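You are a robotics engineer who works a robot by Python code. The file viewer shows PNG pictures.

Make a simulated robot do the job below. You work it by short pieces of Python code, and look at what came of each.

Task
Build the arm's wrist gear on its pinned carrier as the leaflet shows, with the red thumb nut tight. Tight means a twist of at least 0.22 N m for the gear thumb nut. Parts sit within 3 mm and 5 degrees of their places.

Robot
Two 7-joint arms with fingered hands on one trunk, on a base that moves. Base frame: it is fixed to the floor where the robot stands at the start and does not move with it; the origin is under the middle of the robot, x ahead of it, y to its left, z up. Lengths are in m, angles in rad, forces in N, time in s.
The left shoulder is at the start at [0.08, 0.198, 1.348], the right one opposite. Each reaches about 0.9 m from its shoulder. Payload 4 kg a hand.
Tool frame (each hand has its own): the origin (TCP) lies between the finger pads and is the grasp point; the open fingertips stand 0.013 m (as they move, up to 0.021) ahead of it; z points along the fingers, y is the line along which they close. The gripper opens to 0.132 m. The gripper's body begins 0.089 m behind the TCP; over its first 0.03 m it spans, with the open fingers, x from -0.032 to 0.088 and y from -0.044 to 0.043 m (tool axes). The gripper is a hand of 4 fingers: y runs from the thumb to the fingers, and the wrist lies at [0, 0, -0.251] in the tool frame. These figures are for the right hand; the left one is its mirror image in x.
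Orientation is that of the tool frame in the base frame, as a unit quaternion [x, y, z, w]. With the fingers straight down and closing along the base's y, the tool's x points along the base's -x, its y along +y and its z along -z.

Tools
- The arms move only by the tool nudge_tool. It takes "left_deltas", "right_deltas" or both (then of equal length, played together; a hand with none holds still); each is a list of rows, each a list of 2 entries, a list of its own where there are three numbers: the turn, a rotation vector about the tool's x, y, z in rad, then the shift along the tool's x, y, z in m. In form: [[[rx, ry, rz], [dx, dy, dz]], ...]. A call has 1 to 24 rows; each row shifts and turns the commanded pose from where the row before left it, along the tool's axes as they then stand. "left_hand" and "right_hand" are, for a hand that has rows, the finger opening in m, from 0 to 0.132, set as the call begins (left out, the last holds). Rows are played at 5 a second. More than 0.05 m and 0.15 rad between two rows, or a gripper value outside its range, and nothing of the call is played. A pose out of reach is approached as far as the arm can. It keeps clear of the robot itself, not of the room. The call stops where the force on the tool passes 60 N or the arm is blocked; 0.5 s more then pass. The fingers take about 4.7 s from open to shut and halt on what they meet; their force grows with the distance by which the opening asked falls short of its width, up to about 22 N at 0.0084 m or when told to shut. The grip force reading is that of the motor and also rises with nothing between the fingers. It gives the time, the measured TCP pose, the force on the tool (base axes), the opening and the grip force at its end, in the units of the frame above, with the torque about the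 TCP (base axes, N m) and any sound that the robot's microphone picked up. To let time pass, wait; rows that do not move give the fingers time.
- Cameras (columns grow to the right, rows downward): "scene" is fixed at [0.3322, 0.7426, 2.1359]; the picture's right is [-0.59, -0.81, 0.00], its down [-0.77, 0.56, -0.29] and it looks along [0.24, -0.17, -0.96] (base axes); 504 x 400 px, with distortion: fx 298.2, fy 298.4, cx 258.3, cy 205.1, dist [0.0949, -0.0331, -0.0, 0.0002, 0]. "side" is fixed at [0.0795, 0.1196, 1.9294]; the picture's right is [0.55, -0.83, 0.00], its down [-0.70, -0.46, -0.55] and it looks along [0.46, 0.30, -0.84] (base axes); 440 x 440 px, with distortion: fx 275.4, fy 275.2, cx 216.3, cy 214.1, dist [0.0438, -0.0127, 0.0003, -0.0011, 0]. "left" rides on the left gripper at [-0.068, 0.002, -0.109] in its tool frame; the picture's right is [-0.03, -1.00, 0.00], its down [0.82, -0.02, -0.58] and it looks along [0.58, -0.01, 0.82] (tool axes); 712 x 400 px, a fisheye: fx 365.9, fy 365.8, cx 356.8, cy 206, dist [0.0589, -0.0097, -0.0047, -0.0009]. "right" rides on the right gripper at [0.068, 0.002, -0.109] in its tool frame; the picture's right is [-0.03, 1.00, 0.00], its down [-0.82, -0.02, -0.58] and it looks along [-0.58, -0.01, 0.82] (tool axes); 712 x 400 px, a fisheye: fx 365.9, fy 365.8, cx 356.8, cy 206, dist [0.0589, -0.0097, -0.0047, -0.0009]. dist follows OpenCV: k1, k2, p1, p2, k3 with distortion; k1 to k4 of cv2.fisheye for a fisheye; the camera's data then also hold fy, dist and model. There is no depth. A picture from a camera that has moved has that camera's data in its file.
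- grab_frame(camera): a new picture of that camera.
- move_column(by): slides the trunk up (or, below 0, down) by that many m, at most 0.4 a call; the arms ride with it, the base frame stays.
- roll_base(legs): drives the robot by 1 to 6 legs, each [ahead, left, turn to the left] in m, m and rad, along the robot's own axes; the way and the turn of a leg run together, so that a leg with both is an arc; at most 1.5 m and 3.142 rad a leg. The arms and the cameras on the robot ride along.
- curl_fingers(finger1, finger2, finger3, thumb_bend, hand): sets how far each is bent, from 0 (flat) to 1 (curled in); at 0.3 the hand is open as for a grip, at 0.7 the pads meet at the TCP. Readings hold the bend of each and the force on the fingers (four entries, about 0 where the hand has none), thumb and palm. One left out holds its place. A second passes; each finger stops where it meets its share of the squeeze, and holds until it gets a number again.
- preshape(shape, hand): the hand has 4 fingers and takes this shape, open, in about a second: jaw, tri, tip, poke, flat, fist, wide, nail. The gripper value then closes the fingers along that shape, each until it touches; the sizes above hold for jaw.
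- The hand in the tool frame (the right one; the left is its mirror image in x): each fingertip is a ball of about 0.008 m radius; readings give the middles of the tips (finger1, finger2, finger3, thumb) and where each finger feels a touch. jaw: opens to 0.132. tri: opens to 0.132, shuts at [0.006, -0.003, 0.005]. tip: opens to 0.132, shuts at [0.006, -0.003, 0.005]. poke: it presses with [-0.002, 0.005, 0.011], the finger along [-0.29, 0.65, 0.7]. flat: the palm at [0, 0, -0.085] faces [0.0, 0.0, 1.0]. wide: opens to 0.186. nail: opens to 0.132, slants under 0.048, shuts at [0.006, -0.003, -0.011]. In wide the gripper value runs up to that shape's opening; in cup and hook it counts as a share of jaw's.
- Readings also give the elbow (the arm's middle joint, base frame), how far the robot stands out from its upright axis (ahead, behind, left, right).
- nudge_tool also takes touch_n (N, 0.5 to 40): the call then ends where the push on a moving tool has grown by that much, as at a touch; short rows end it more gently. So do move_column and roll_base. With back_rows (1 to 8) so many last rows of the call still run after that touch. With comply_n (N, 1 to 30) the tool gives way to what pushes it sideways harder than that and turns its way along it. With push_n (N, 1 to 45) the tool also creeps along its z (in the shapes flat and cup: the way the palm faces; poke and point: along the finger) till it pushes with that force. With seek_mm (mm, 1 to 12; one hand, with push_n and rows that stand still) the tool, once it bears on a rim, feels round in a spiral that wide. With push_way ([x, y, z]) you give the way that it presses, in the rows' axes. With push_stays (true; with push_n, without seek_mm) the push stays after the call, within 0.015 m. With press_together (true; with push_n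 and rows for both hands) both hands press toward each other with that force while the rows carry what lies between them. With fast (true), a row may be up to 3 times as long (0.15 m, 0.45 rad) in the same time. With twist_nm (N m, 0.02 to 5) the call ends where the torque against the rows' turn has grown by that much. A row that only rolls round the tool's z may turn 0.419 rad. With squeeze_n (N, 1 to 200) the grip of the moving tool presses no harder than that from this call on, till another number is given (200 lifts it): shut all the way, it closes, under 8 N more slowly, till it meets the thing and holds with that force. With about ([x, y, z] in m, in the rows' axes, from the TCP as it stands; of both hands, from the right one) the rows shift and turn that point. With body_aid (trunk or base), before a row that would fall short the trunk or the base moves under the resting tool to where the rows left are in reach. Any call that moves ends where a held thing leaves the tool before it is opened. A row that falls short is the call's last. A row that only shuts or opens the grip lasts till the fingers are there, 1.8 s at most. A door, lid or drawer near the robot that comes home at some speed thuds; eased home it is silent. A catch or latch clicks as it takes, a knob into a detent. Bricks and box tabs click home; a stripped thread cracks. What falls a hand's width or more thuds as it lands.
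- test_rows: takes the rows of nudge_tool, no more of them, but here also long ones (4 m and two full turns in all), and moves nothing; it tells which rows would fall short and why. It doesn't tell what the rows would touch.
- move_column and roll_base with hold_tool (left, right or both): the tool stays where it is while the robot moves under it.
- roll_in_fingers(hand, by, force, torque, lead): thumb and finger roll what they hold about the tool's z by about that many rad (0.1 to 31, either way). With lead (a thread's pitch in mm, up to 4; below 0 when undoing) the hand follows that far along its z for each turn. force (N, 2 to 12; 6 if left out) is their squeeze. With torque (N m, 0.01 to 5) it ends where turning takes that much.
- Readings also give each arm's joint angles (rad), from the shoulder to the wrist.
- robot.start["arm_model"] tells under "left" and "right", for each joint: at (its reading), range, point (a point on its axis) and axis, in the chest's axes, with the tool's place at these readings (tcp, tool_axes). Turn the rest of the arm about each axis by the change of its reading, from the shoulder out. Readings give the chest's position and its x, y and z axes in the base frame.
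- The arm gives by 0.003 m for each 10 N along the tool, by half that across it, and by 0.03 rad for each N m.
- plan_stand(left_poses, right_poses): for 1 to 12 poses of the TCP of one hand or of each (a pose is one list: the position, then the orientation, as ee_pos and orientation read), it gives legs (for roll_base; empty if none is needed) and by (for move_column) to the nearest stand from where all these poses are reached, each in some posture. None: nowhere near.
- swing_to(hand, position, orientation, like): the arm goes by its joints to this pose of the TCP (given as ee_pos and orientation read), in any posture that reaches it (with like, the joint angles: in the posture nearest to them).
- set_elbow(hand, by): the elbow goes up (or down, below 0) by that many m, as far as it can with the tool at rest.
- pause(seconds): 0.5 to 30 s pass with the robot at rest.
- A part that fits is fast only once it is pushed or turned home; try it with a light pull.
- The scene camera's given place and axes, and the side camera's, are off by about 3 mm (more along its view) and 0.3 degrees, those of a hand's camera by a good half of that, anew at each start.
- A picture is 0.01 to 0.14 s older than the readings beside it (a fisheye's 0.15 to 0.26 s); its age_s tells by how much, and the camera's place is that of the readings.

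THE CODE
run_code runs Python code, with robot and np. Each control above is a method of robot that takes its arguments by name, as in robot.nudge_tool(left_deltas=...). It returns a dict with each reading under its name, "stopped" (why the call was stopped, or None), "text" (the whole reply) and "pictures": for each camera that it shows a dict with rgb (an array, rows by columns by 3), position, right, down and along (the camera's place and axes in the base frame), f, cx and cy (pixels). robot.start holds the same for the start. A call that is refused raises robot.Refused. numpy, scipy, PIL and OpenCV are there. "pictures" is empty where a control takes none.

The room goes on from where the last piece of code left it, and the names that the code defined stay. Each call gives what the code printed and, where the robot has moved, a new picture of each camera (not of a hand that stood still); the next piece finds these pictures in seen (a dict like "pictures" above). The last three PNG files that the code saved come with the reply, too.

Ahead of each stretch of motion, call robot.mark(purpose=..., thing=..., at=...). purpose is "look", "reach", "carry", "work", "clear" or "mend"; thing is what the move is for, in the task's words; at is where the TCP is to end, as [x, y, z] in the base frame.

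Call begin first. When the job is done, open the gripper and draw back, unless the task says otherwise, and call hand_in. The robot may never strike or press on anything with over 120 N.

Request:
begin()

```text
The code runs in /workdir/runs/start0.
t: 0.0
left_ee_pos: [0.4162, 0.1938, 1.0114]
left_orientation: [0.001, 1.0, 0.0, -0.001]
left_ft_force: [0.0, 0.3, -0.6]
left_ft_torque: [0.02, 0.02, -0.01]
left_width: 0.1321
left_grip_force: 0.0
left_shape: jaw
left_bend: [0.3, 0.3, 0.3, 0.3]
left_finger forces: [0.0, 0.0, 0.0, 0.0, 0.0, 0.0]
left_fingertips: [[-0.0185, 0.074, 0.0047], [0.0179, 0.0743, 0.005], [0.0181, -0.074, 0.0054], [-0.0181, -0.0743, 0.0045]]
left_joint angles: [-0.012, -0.709, 1.662, 1.107, 1.857, 2.85, -2.843]
left_elbow: [0.1298, 0.1966, 1.1516]
right_ee_pos: [0.4211, -0.1833, 1.0121]
right_orientation: [0.0, 1.0, 0.0, -0.001]
right_ft_force: [0.6, 0.3, 0.5]
right_ft_torque: [0.0, 0.03, -0.01]
right_width: 0.1321
right_grip_force: 0.0
right_shape: jaw
right_bend: [0.3, 0.3, 0.3, 0.3]
right_finger forces: [0.0, 0.0, 0.0, 0.0, 0.0, 0.0]
right_fingertips: [[0.0184, 0.0738, 0.0052], [-0.0179, 0.0748, 0.0048], [-0.0176, -0.0742, 0.0045], [0.0182, -0.0747, 0.0054]]
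right_joint angles: [-0.042, -0.677, 1.648, 1.091, 1.847, 2.861, 0.319]
right_elbow: [0.1333, -0.1946, 1.1517]
trunk travel left (down, up): [-0.758, 0.082]
robot x, y, heading: [0.0003, 0.0014, -0.004]
stands out: [0.511, 0.275, 0.277, 0.275]
chest position: [0.0022, -0.0001, 1.3473]
chest axes: [[1.0, 0.0, -0.0013], [0.0, 1.0, 0.0], [0.0013, 0.0, 1.0]]
at 0 s; pictures: scene, right, left, side
```

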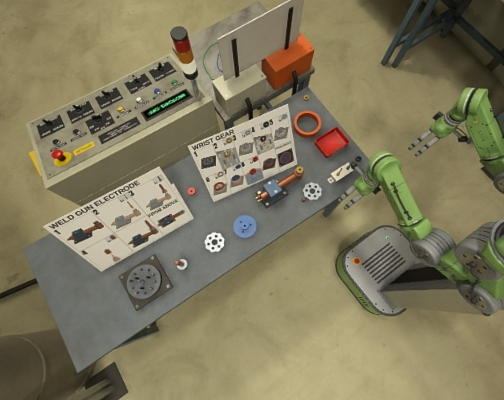

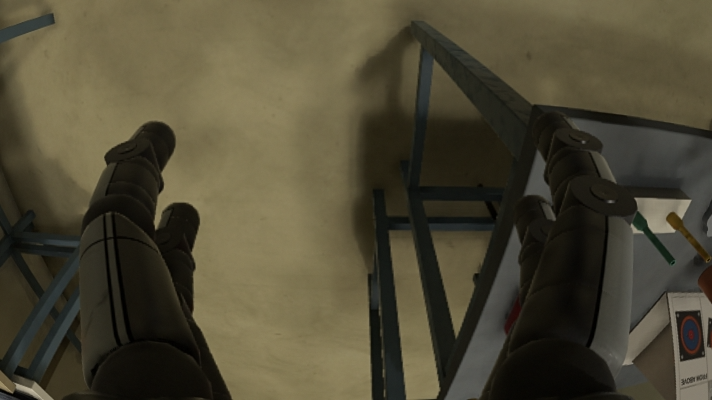

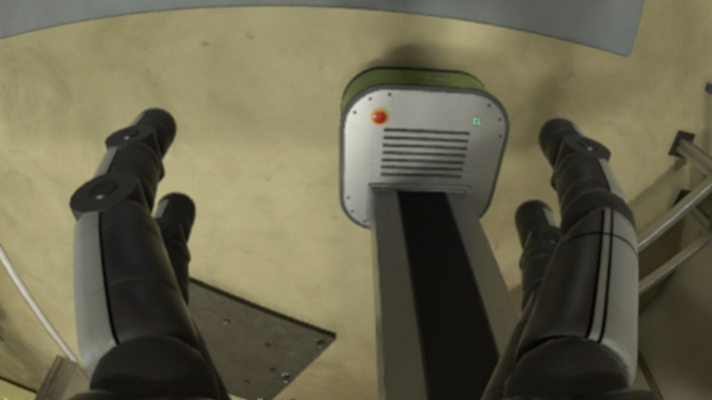

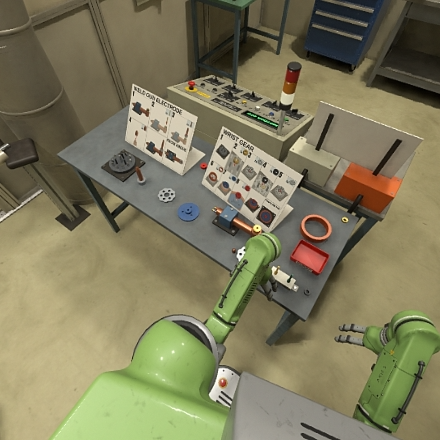

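```python
from PIL import Image
import cv2, pickle
P=robot.start['pictures']
for k,v in P.items():
    print(k,{a:(b if a!='rgb' else b.shape) for a,b in v.items()})
print([k for k in robot.start.keys()])
print(robot.start['arm_model'])
def up(img,box,s,name):
    im=Image.fromarray(img).crop(box); im=im.resize((int(im.width*s),int(im.height*s)),Image.LANCZOS); im.save(name)
up(P['scene']['rgb'],(170,80,380,260),6,'a.png')
up(P['side']['rgb'],(180,110,380,310),6,'b.png')
up(P['scene']['rgb'],(20,150,270,340),5,'c.png')
```

```text
scene {'position': array([0.3322, 0.7426, 2.1359]), 'right': array([-0.5888, -0.8083,  0.    ]), 'down': array([-0.7728,  0.5629, -0.293 ]), 'along': array([ 0.2368, -0.1725, -0.9561]), 'f': 298.2, 'cx': 258.3, 'cy': 205.1, 'fy': 298.4, 'dist': array([ 0.0949, -0.0331, -0.    ,  0.0002,  0.    ]), 'model': 'radial', 'age_s': 0.118, 'rgb': (400, 504, 3)}
right {'position': array([ 0.3523, -0.181 ,  1.1219]), 'right': array([ 2.470e-02,  9.997e-01, -9.000e-04]), 'down': array([ 0.8158, -0.0196,  0.5779]), 'along': array([ 0.5777, -0.015 , -0.8161]), 'f': 365.9, 'cx': 356.8, 'cy': 206.0, 'fy': 365.8, 'dist': array([ 0.0589, -0.0097, -0.0047, -0.0009]), 'model': 'fisheye', 'age_s': 0.246, 'rgb': (400, 712, 3)}
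left {'position': array([0.4844, 0.197 , 1.122 ]), 'right': array([ 2.750e-02, -9.996e-01,  7.000e-04]), 'down': array([-0.8153, -0.0221,  0.5786]), 'along': array([-0.5783, -0.0165, -0.8157]), 'f': 365.9, 'cx': 356.8, 'cy': 206.0, 'fy': 365.8, 'dist': array([ 0.0589, -0.0097, -0.0047, -0.0009]), 'model': 'fisheye', 'age_s': 0.204, 'rgb': (400, 712, 3)}
side {'position': array([0.0795, 0.1196, 1.9294]), 'right': array([ 0.5503, -0.8349,  0.    ]), 'down': array([-0.6985, -0.4604, -0.5479]), 'along': array([ 0.4574,  0.3015, -0.8366]), 'f': 275.4, 'cx': 216.3, 'cy': 214.1, 'fy': 275.2, 'dist': array([ 0.0438, -0.0127,  0.0003, -0.0011,  0.    ]), 'model': 'radial', 'age_s': 0.118, 'rgb': (440, 440, 3)}
['stopped', 'text', 't', 'left_ee_pos', 'left_orientation', 'left_ft_force', 'left_ft_torque', 'left_width', 'left_grip_force', 'left_shape', 'left_bend', 'left_finger forces', 'left_fingertips', 'left_joint angles', 'left_elbow', 'right_ee_pos', 'right_orientation', 'right_ft_force', 'right_ft_torque', 'right_width', 'right_grip_force', 'right_shape', 'right_bend', 'right_finger forces', 'right_fingertips', 'right_joint angles', 'right_elbow', 'trunk travel left (down, up)', 'robot x, y, heading', 'stands out', 'chest position', 'chest axes', 'pictures', 'arm_model']
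{'left': {'at': [-0.01222, -0.7086, 1.66086, 1.10584, 1.85686, 2.84942, -2.84314], 'range': [[-1.8675, 1.8675], [-1.15192, 2.16421], [-0.45379, 1.65806], [0.03491, 2.56563], [-2.86234, 2.86234], [-2.86234, 2.86234], [-3.00197, 3.00197]], 'point': [[0.0781, 0.1975, 0.1003], [0.0782, 0.1975, 0.0002], [-0.0309, 0.1988, -0.1274], [0.1269, 0.1969, -0.1952], [0.23, 0.1956, -0.1812], [0.4132, 0.1934, -0.0838], [0.4133, 0.1934, -0.1538]], 'axis': [[-0.0013, 0.0, 1.0], [-0.0123, -0.9999, 0.0], [-0.0123, -0.9999, 0.0], [-0.0123, -0.9999, 0.0], [-0.8829, 0.0109, -0.4694], [-0.8285, 0.2545, 0.4988], [-0.0017, -0.0001, 1.0]], 'slides': [False, False, False, False, False, False, False], 'tcp': [0.4136, 0.1934, -0.3352], 'tool_axes': [[-1.0, 0.0, -0.0017], [-0.0001, 1.0, 0.0001], [0.0017, 0.0001, -1.0]]}, 'right': {'at': [-0.04259, -0.67736, 1.64672, 1.09118, 1.84673, 2.86007, 0.31852], 'range': [[-1.8675, 1.8675], [-1.15192, 2.16421], [-0.45379, 1.65806], [0.03491, 2.56563], [-2.86234, 2.86234], [-2.86234, 2.86234], [-3.00197, 3.00197]], 'point': [[0.0781, -0.1976, 0.1003], [0.0782, -0.1976, 0.0002], [-0.0268, -0.202, -0.1308], [0.132, -0.1953, -0.1959], [0.235, -0.1909, -0.1816], [0.4178, -0.1831, -0.0837], [0.4179, -0.1831, -0.1537]], 'axis': [[0.0013, 0.0, -1.0], [0.0425, -0.9991, 0.0], [0.0425, -0.9991, 0.0], [0.0425, -0.9991, 0.0], [0.881, 0.0375, 0.4716], [0.8232, 0.2712, -0.4988], [0.0017, 0.0, -1.0]], 'slides': [False, False, False, False, False, False, False], 'tcp': [0.4182, -0.1831, -0.3351], 'tool_axes': [[-1.0, 0.0, -0.0017], [0.0, 1.0, 0.0], [0.0017, 0.0, -1.0]]}}
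at 0 s; pictures: a.png, b.png, c.png
```

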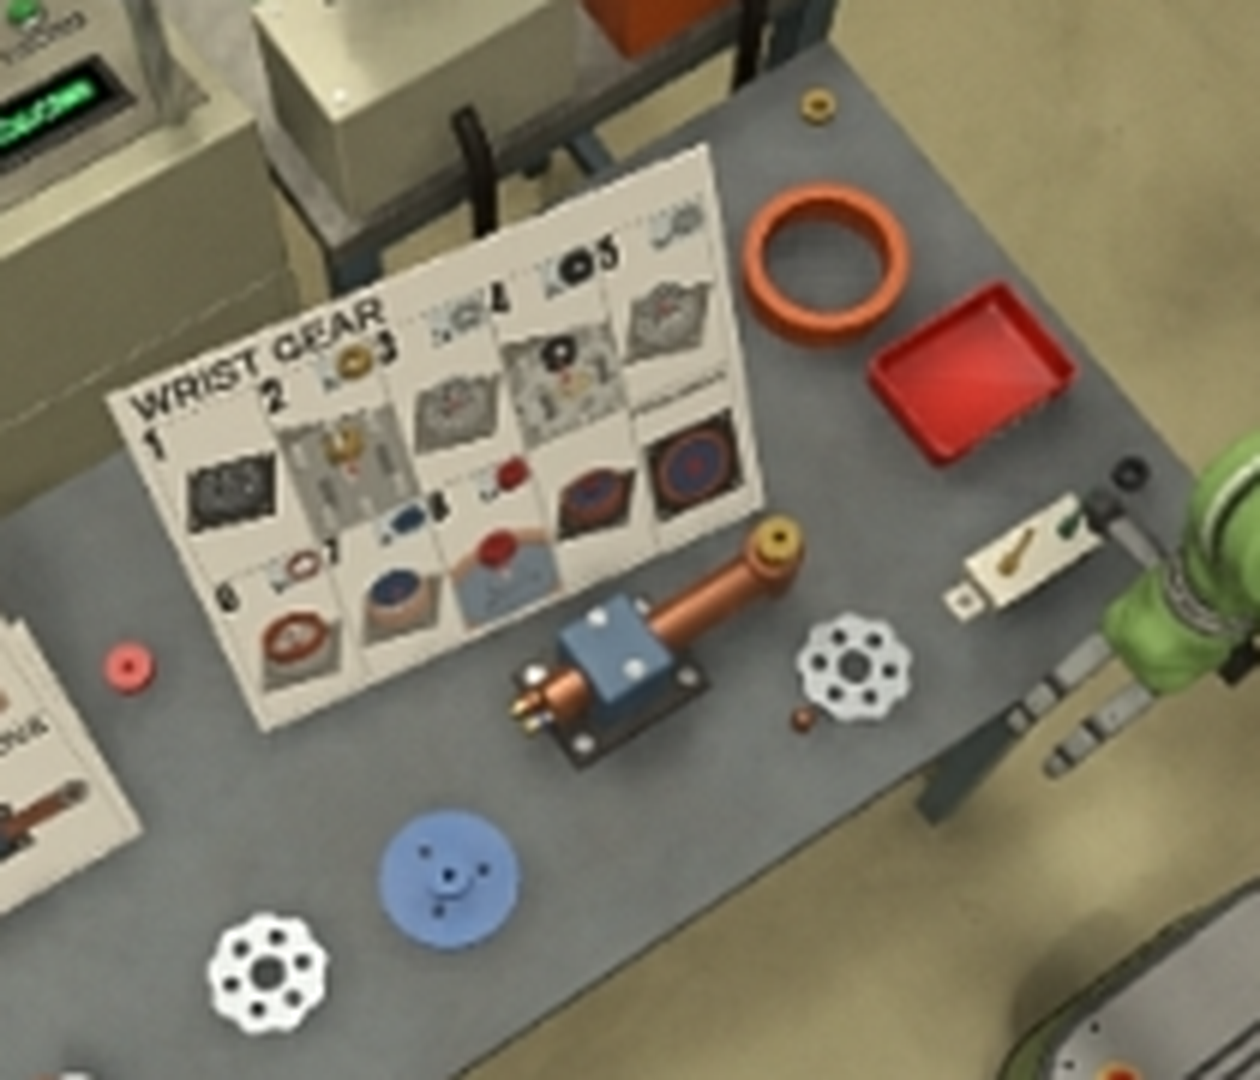

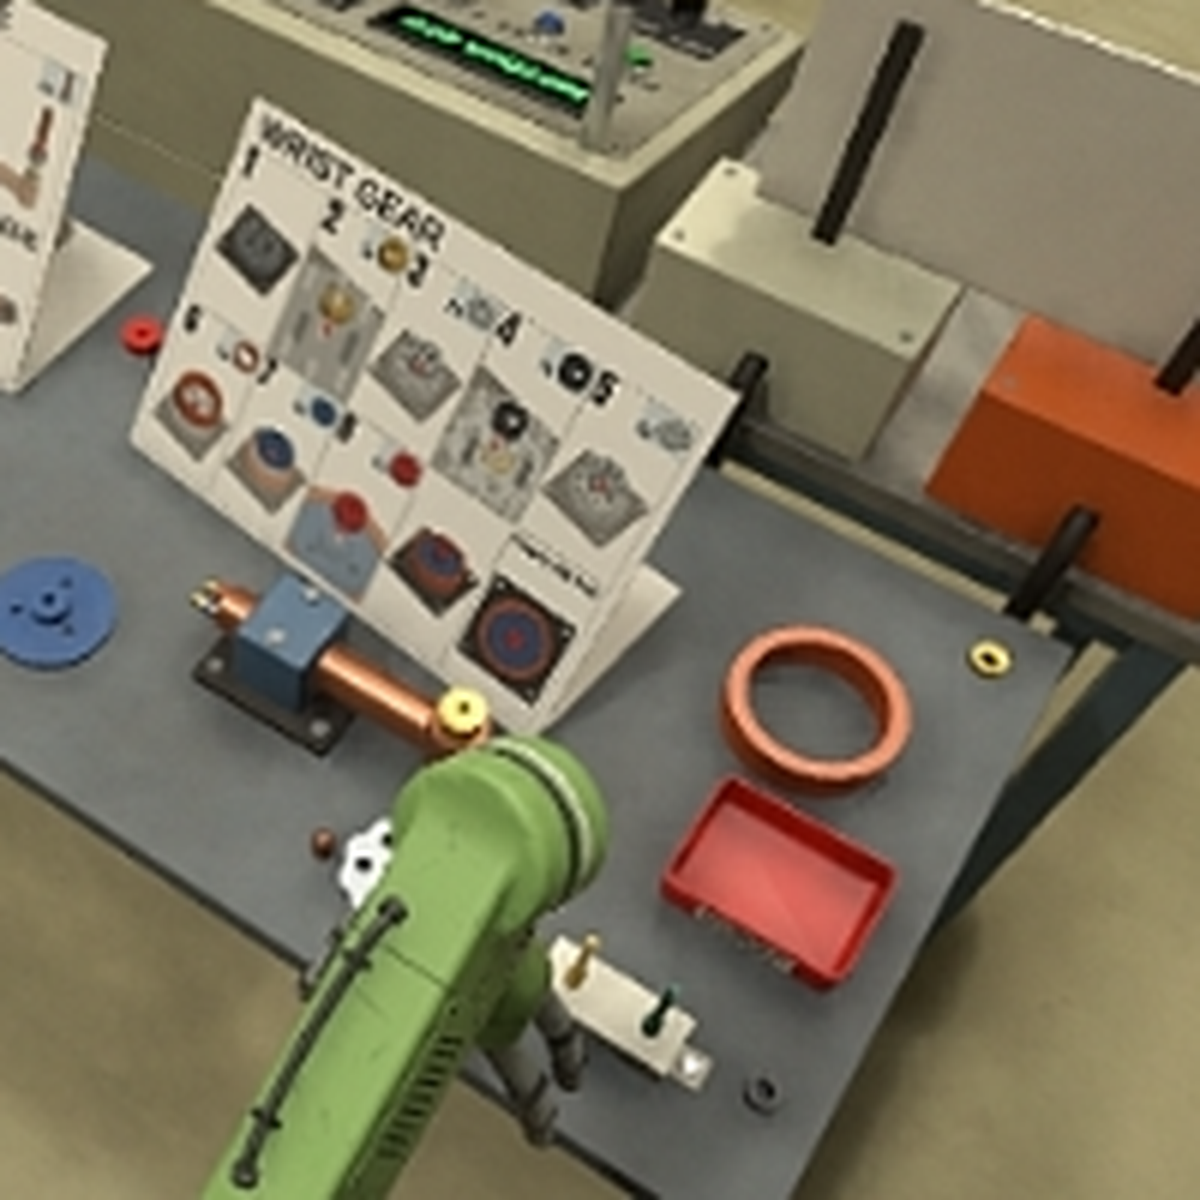

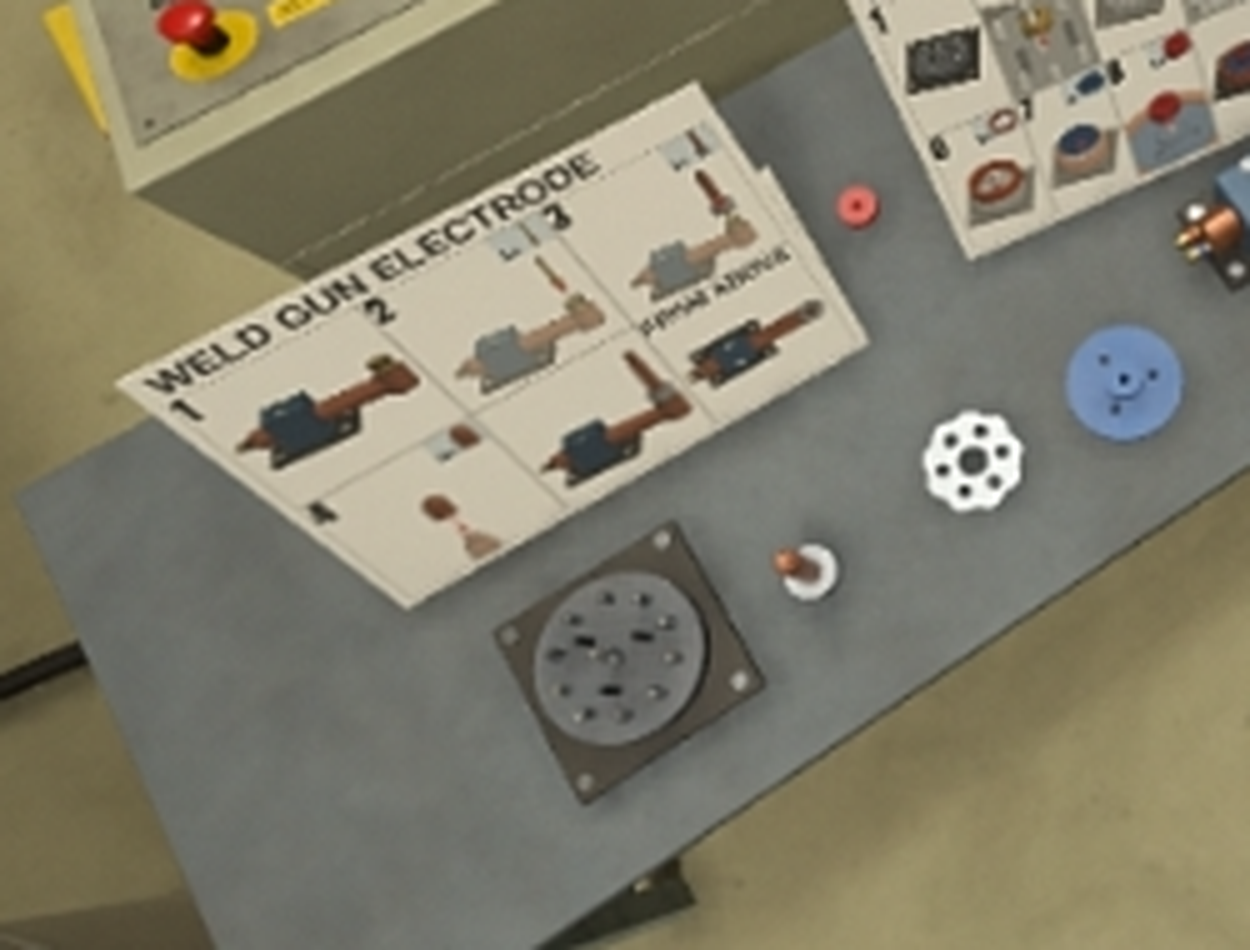

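```python
from scipy.spatial.transform import Rotation as Rot
def Kof(c): return np.array([[c['f'],0,c['cx']],[0,c.get('fy',c['f']),c['cy']],[0,0,1.]])
def Rof(c):
    M=np.array([c['right'],c['down'],c['along']],float).T
    u,s,vt=np.linalg.svd(M); return u@vt
def ray(c,uv):
    uv=np.array(uv,float).reshape(-1,1,2)
    if c['model']=='fisheye': n=cv2.fisheye.undistortPoints(uv,Kof(c),np.array(c['dist'],float))
    else: n=cv2.undistortPoints(uv,Kof(c),np.array(c['dist'],float))
    n=n.reshape(-1,2); d=np.c_[n,np.ones(len(n))]@Rof(c).T
    return d/np.linalg.norm(d,axis=1)[:,None]
def proj(c,X):
    X=np.array(X,float).reshape(-1,3); Y=(X-np.array(c['position']))@Rof(c)
    if c['model']=='fisheye':
        r=np.hypot(Y[:,0],Y[:,1])+1e-12; th=np.arctan2(r,Y[:,2]); k=c['dist']
        td=th*(1+k[0]*th**2+k[1]*th**4+k[2]*th**6+k[3]*th**8)
        return np.c_[c['f']*td*Y[:,0]/r+c['cx'],c['fy']*td*Y[:,1]/r+c['cy']]
    x=Y[:,0]/Y[:,2];y=Y[:,1]/Y[:,2];k1,k2,p1,p2,k3=c['dist'];r2=x*x+y*y
    g=1+k1*r2+k2*r2**2+k3*r2**3
    return np.c_[c['f']*(x*g+2*p1*x*y+p2*(r2+2*x*x))+c['cx'],c['fy']*(y*g+p1*(r2+2*y*y)+2*p2*x*y)+c['cy']]
def onz(c,uv,z):
    d=ray(c,uv);p=np.array(c['position']);X=p+d*((z-p[2])/d[:,2])[:,None]
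    return X[0] if len(X)==1 else X
def tri(obs):
    A=np.zeros((3,3));b=np.zeros(3)
    for c,uv in obs:
        d=ray(c,uv)[0];M=np.eye(3)-np.outer(d,d);A+=M;b+=M@np.array(c['position'])
    X=np.linalg.solve(A,b)
    return X,[np.round(proj(c,X)[0]-uv,2) for c,uv in obs]
def avg(cam,n=8):
    fr=[]
    for i in range(n):
        r=robot.grab_frame(camera=cam); c=r['pictures'][cam]; fr.append(c['rgb'].astype(float))
    c=dict(c); c['rgb']=np.clip(np.mean(fr,0)+.5,0,255).astype(np.uint8); c['t']=r.get('t'); return c
S=avg('scene');D=avg('side'); print(S['t'],D['t'])
def a_(x,y): return (170+(x+.5)/6-.5,80+(y+.5)/6-.5)
def b_(x,y): return (180+(x+.5)/6-.5,110+(y+.5)/6-.5)
for n,p,q in [('brass',(818,104),(989,657)),('black',(1130,471),(763,1090)),('nut',(128,666),(141,332)),('blue',(449,875),(49,598)),('ring',(826,257),(817,702)),('gun',(779,538),(463,708)),('lfTL',(107,394),(257,96)),('lfTR',(707,143),(741,396)),('lfBL',(265,732),(130,440)),('lfBR',(767,513),(530,742)),('corner',(829,42),(1075,648))]:
    print(n,tri([(S,a_(*p)),(D,b_(*q))]))
up(D['rgb'],(50,110,220,240),7,'b.png')
up(S['rgb'],(110,200,270,320),8,'c.png')
```

```text
None None
brass (array([0.95170584, 0.00346913, 0.87684504]), [array([-0.02,  0.54]), array([ 0.5 , -0.31])])
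black (array([0.55610336, 0.01215618, 0.87040454]), [array([0.04, 0.6 ]), array([ 0.61, -0.38])])
nut (array([0.87102323, 0.7199326 , 0.88130224]), [array([0.09, 0.64]), array([ 0.46, -0.32])])
blue (array([0.60213466, 0.61942674, 0.88501864]), [array([0.05, 0.32]), array([ 0.26, -0.16])])
ring (array([0.83016618, 0.09521675, 0.89629517]), [array([0. , 0.5]), array([ 0.45, -0.29])])
gun (array([0.64825092, 0.29484585, 0.95827167]), [array([0.04, 0.42]), array([ 0.36, -0.25])])
lfTL (array([0.92125629, 0.63909446, 1.13085686]), [array([0.12, 0.91]), array([ 0.6 , -0.49])])
lfTR (array([0.84684155, 0.22772782, 1.13021694]), [array([-0.01,  0.56]), array([ 0.45, -0.33])])
lfBL (array([0.77422773, 0.66542404, 0.86955922]), [array([0.05, 0.36]), array([ 0.27, -0.18])])
lfBR (array([0.69473222, 0.25637781, 0.87623974]), [array([-0.02, -0.25]), array([-0.22,  0.15])])
corner (array([ 0.99873318, -0.04683011,  0.86887522]), [array([-0.  ,  0.04]), array([ 0.04, -0.02])])
at 0 s; pictures: b.png, c.png
```

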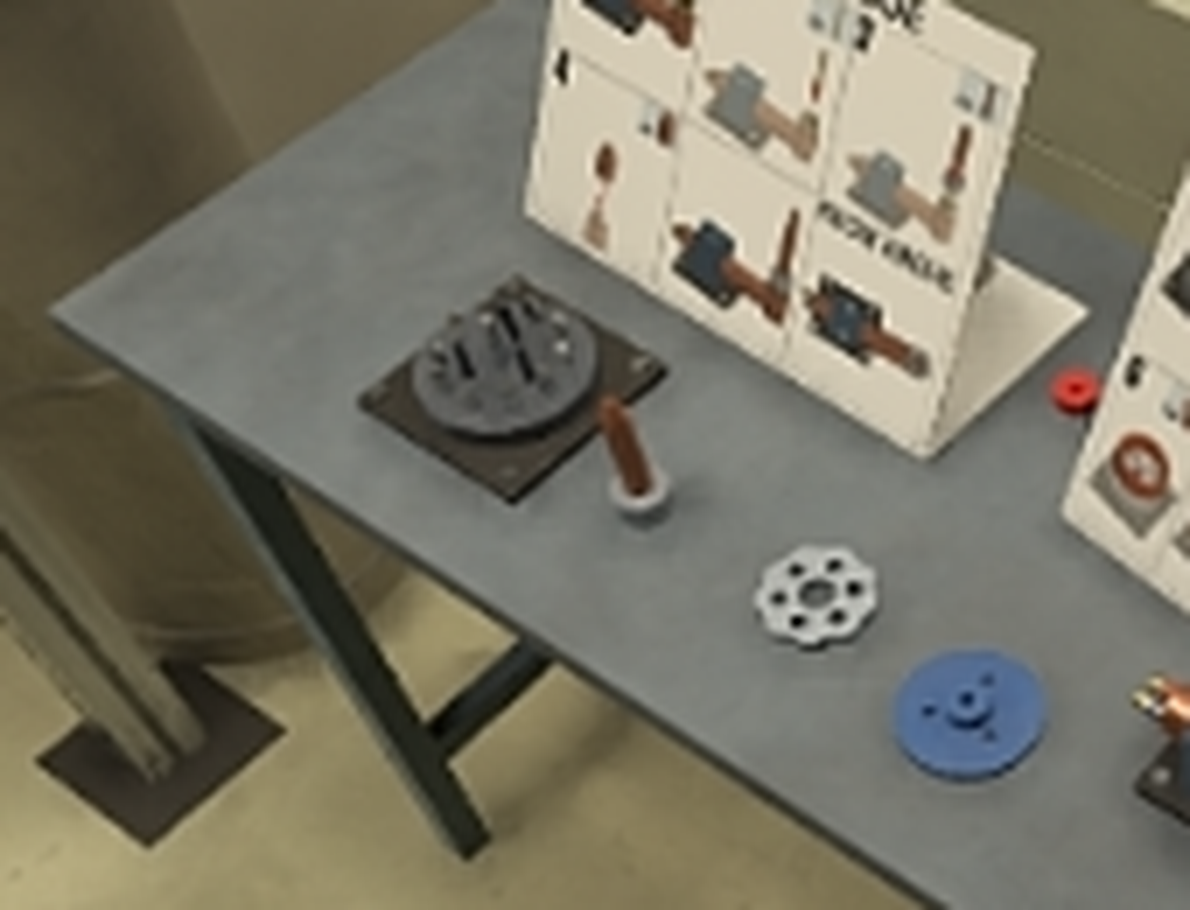

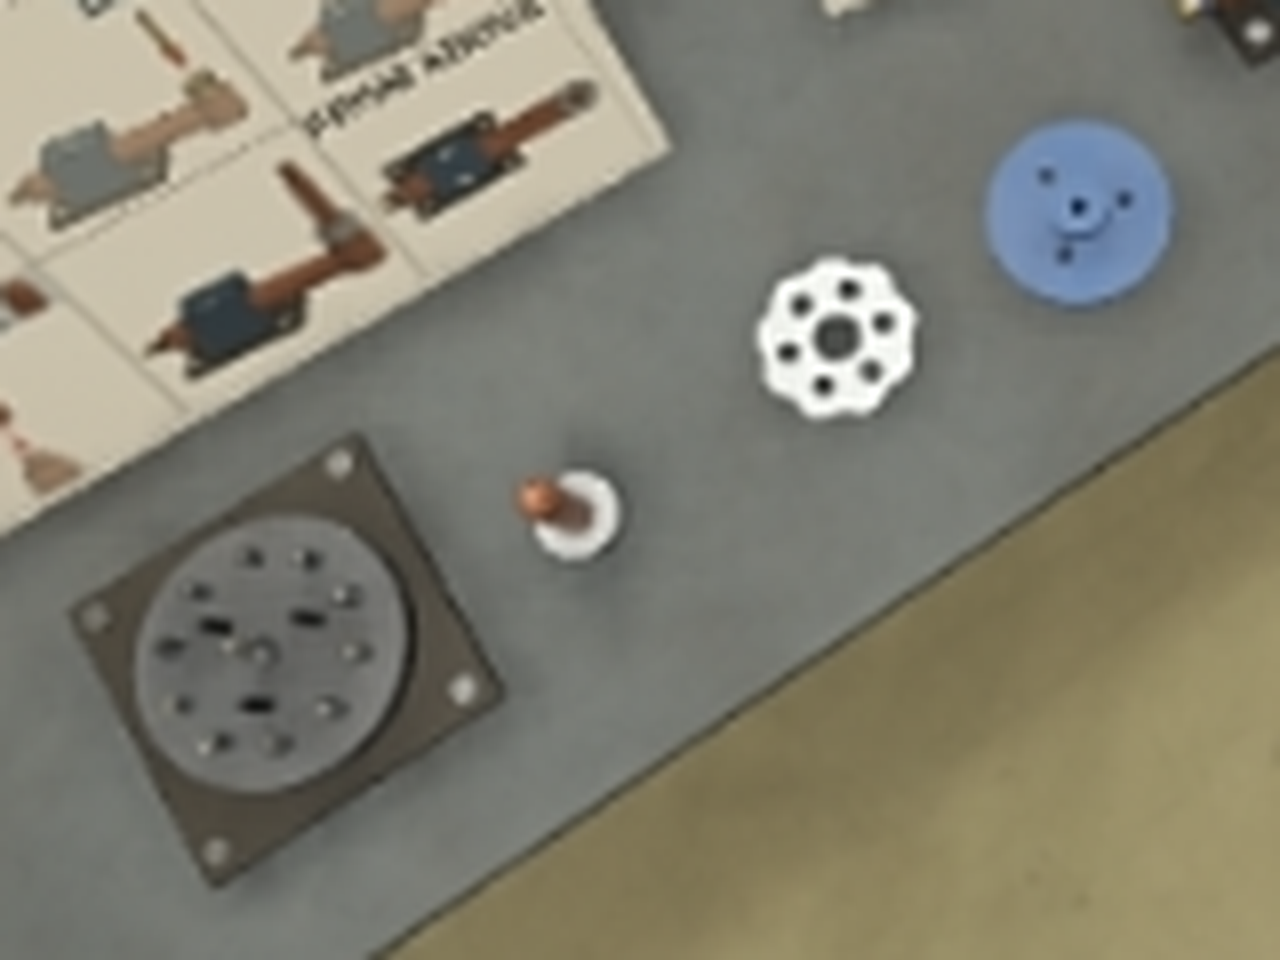

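```python
from PIL import ImageDraw
np.set_printoptions(precision=4,suppress=True,linewidth=160)
def plane(c,O,U,V,w,h,interp=cv2.INTER_CUBIC):
    i,j=np.meshgrid(np.arange(w),np.arange(h))
    X=np.array(O)+i.reshape(-1,1)*np.array(U)+j.reshape(-1,1)*np.array(V)
    uv=proj(c,X).astype(np.float32).reshape(h,w,2)
    return cv2.remap(c['rgb'],uv[...,0],uv[...,1],interp)
def top(c,cx,cy,z,hx,hy,res,name=None,grid=None,gain=1):
    # picture: up=+x, left=+y
    w=int(2*hy/res);h=int(2*hx/res)
    im=plane(c,[cx+hx,cy+hy,z],[0,-res,0],[-res,0,0],w,h)
    im=Image.fromarray(np.clip(im.astype(float)*gain,0,255).astype(np.uint8))
    if grid:
        d=ImageDraw.Draw(im,'RGBA')
        for x in np.arange(np.ceil((cx-hx)/grid)*grid,cx+hx,grid):
            r=(cx+hx-x)/res; d.line([(0,r),(w,r)],fill=(0,255,255,70)); d.text((2,r),'%.3f'%x,fill=(255,255,0))
        for y in np.arange(np.ceil((cy-hy)/grid)*grid,cy+hy,grid):
            r=(cy+hy-y)/res; d.line([(r,0),(r,h)],fill=(0,255,255,70)); d.text((r+2,2),'%.3f'%y,fill=(255,255,0))
    if name: im.save(name)
    return im
top(S,0.7,0.7,0.868,0.45,0.9,0.0012,'a.png',0.1)
TL=np.array([0.9213,0.6391,1.1305]);TR=np.array([0.8468,0.2277,1.1305]);BL=np.array([0.7742,0.6654,0.8696])
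ims=[plane(c,TL,(TR-TL)/1200,(BL-TL)/860,1200,860,cv2.INTER_LANCZOS4) for c in (S,D)]
Image.fromarray(ims[0]).save('b.png');Image.fromarray(ims[1]).save('c.png')
def c_(x,y): return (110+(x+.5)/8-.5,200+(y+.5)/8-.5)
def d_(x,y): return (50+(x+.5)/7-.5,110+(y+.5)/7-.5)
for n,p,q in [('disc',(837,337),(817,593)),('bolt1',(340,462),(643,362)),('bolt2',(463,689),(508,470)),('bolt3',(215,852),(383,394)),('shank',(536,497),(610,405))]:
    print(n,tri([(S,c_(*p)),(D,d_(*q))]))
```

```text
disc (array([0.6222, 0.7631, 0.8726]), [array([0.08, 0.47]), array([ 0.36, -0.22])])
bolt1 (array([0.7186, 1.005 , 0.8752]), [array([0.09, 0.59]), array([ 0.41, -0.24])])
bolt2 (array([0.5836, 1.0109, 0.8787]), [array([0.05, 0.38]), array([ 0.27, -0.14])])
bolt3 (array([0.5923, 1.1487, 0.8666]), [array([0.03, 0.24]), array([ 0.16, -0.08])])
shank (array([0.6211, 0.9198, 0.9669]), [array([0.08, 0.53]), array([ 0.39, -0.22])])
at 0 s; pictures: a.png, b.png, c.png
```

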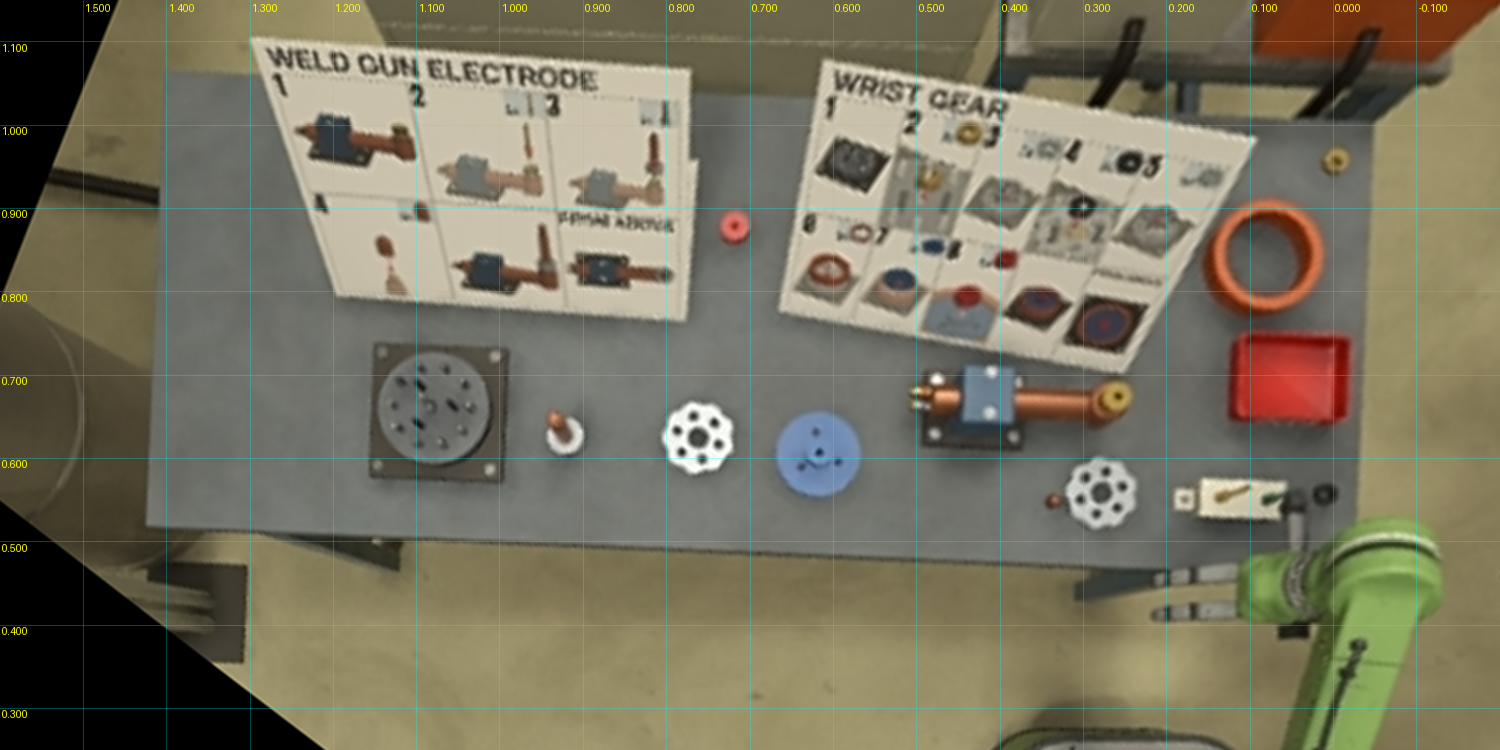

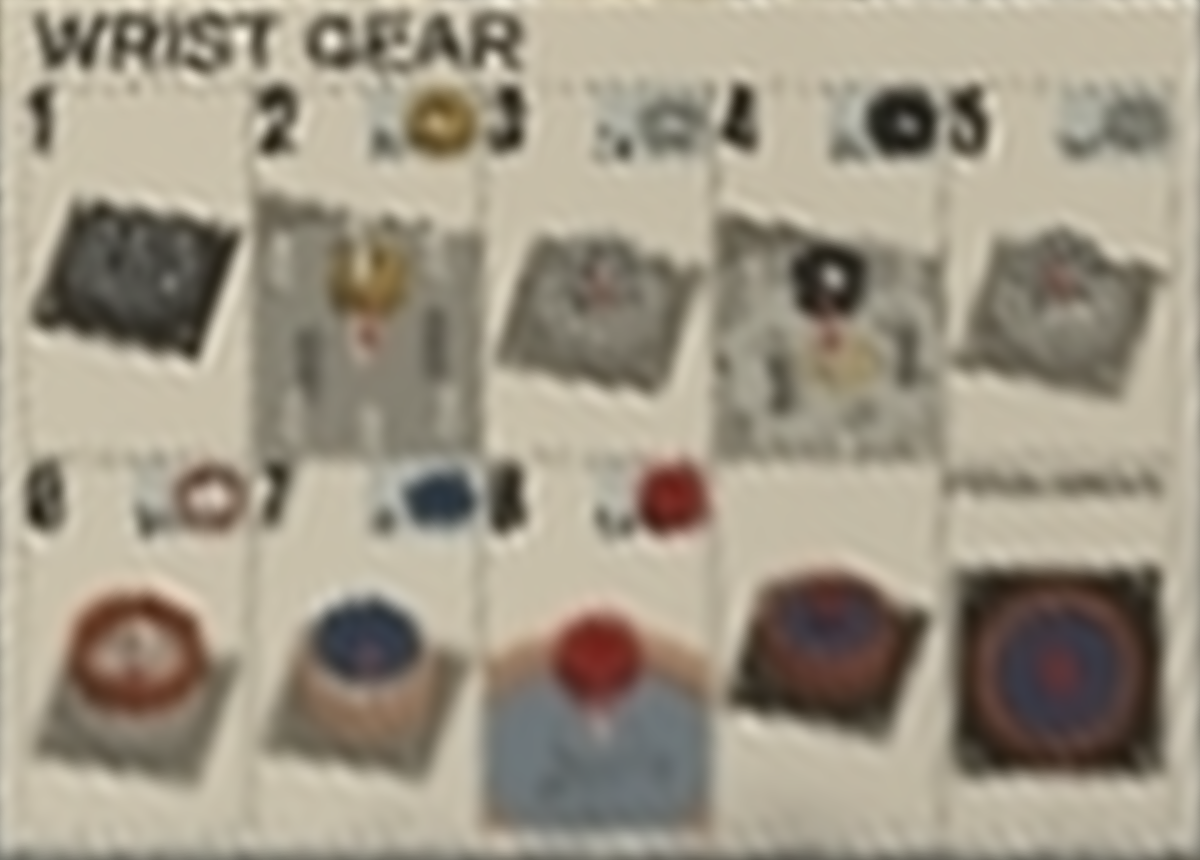

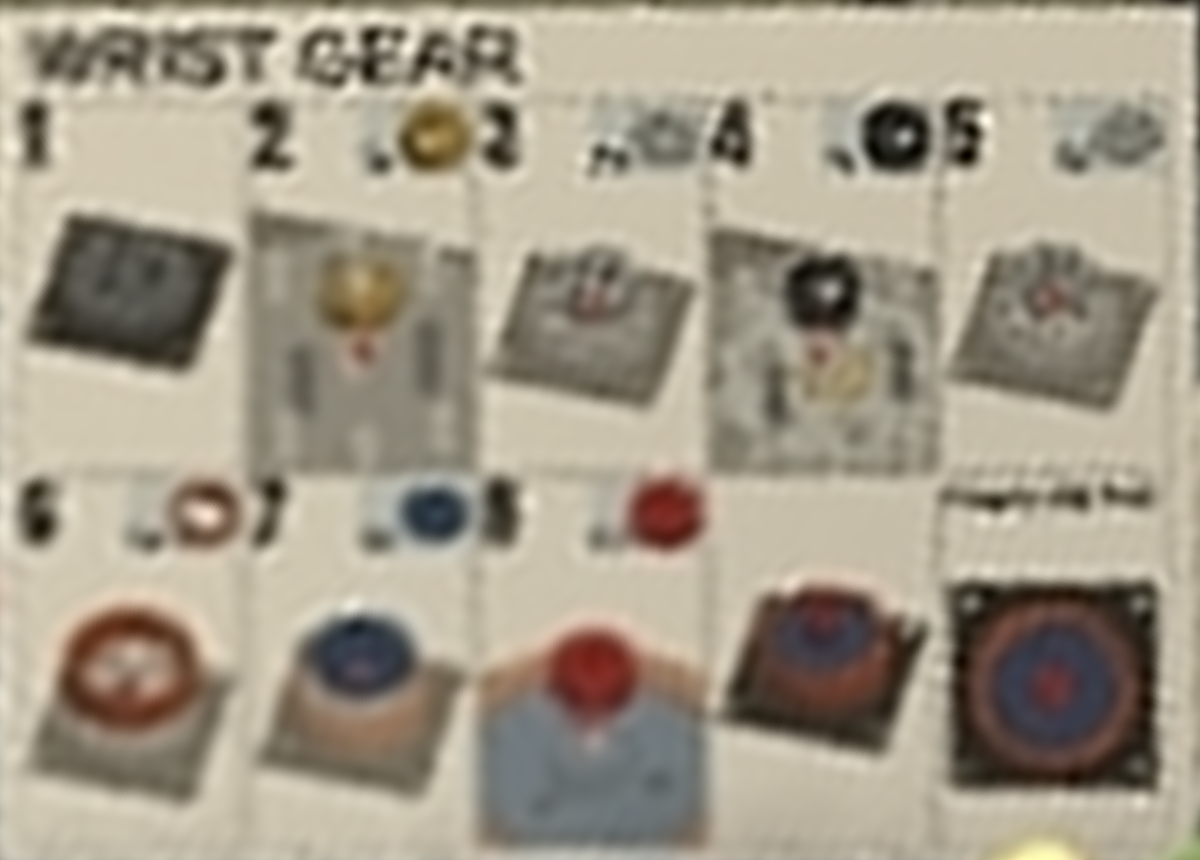

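```python
Rr=avg('right',4);Ll=avg('left',4)
ims=[top(c,0.6,0.3,0.0,1.2,1.5,0.004,None,0.2,g) for c,g in ((S,1.2),(D,1.2),(Rr,1.8),(Ll,1.2))]
W=Image.new('RGB',(1500,1200))
for i,im in enumerate(ims): W.paste(im,((i%2)*750,(i//2)*600))
W.save('a.png')
up(np.clip(Rr['rgb']*2.0,0,255).astype(np.uint8),(0,0,712,400),2,'b.png')
up(D['rgb'],(0,0,440,440),3,'c.png')
q=[0,1,0,0]
print(robot.plan_stand(right_poses=[[0.952,0.003,0.88]+q,[0.952,0.003,1.0]+q])['text'])
print(robot.plan_stand(left_poses=[[0.952,0.003,0.88,1,0,0,0],[0.952,0.003,1.0,1,0,0,0]])['text'])
```

```text
legs: [[0.375, 0.3, 0.0]]
by: -0.1
legs: [[0.375, -0.3, 0.0]]
by: -0.1
at 0 s; pictures: scene, side, a.png, b.png, c.png
```

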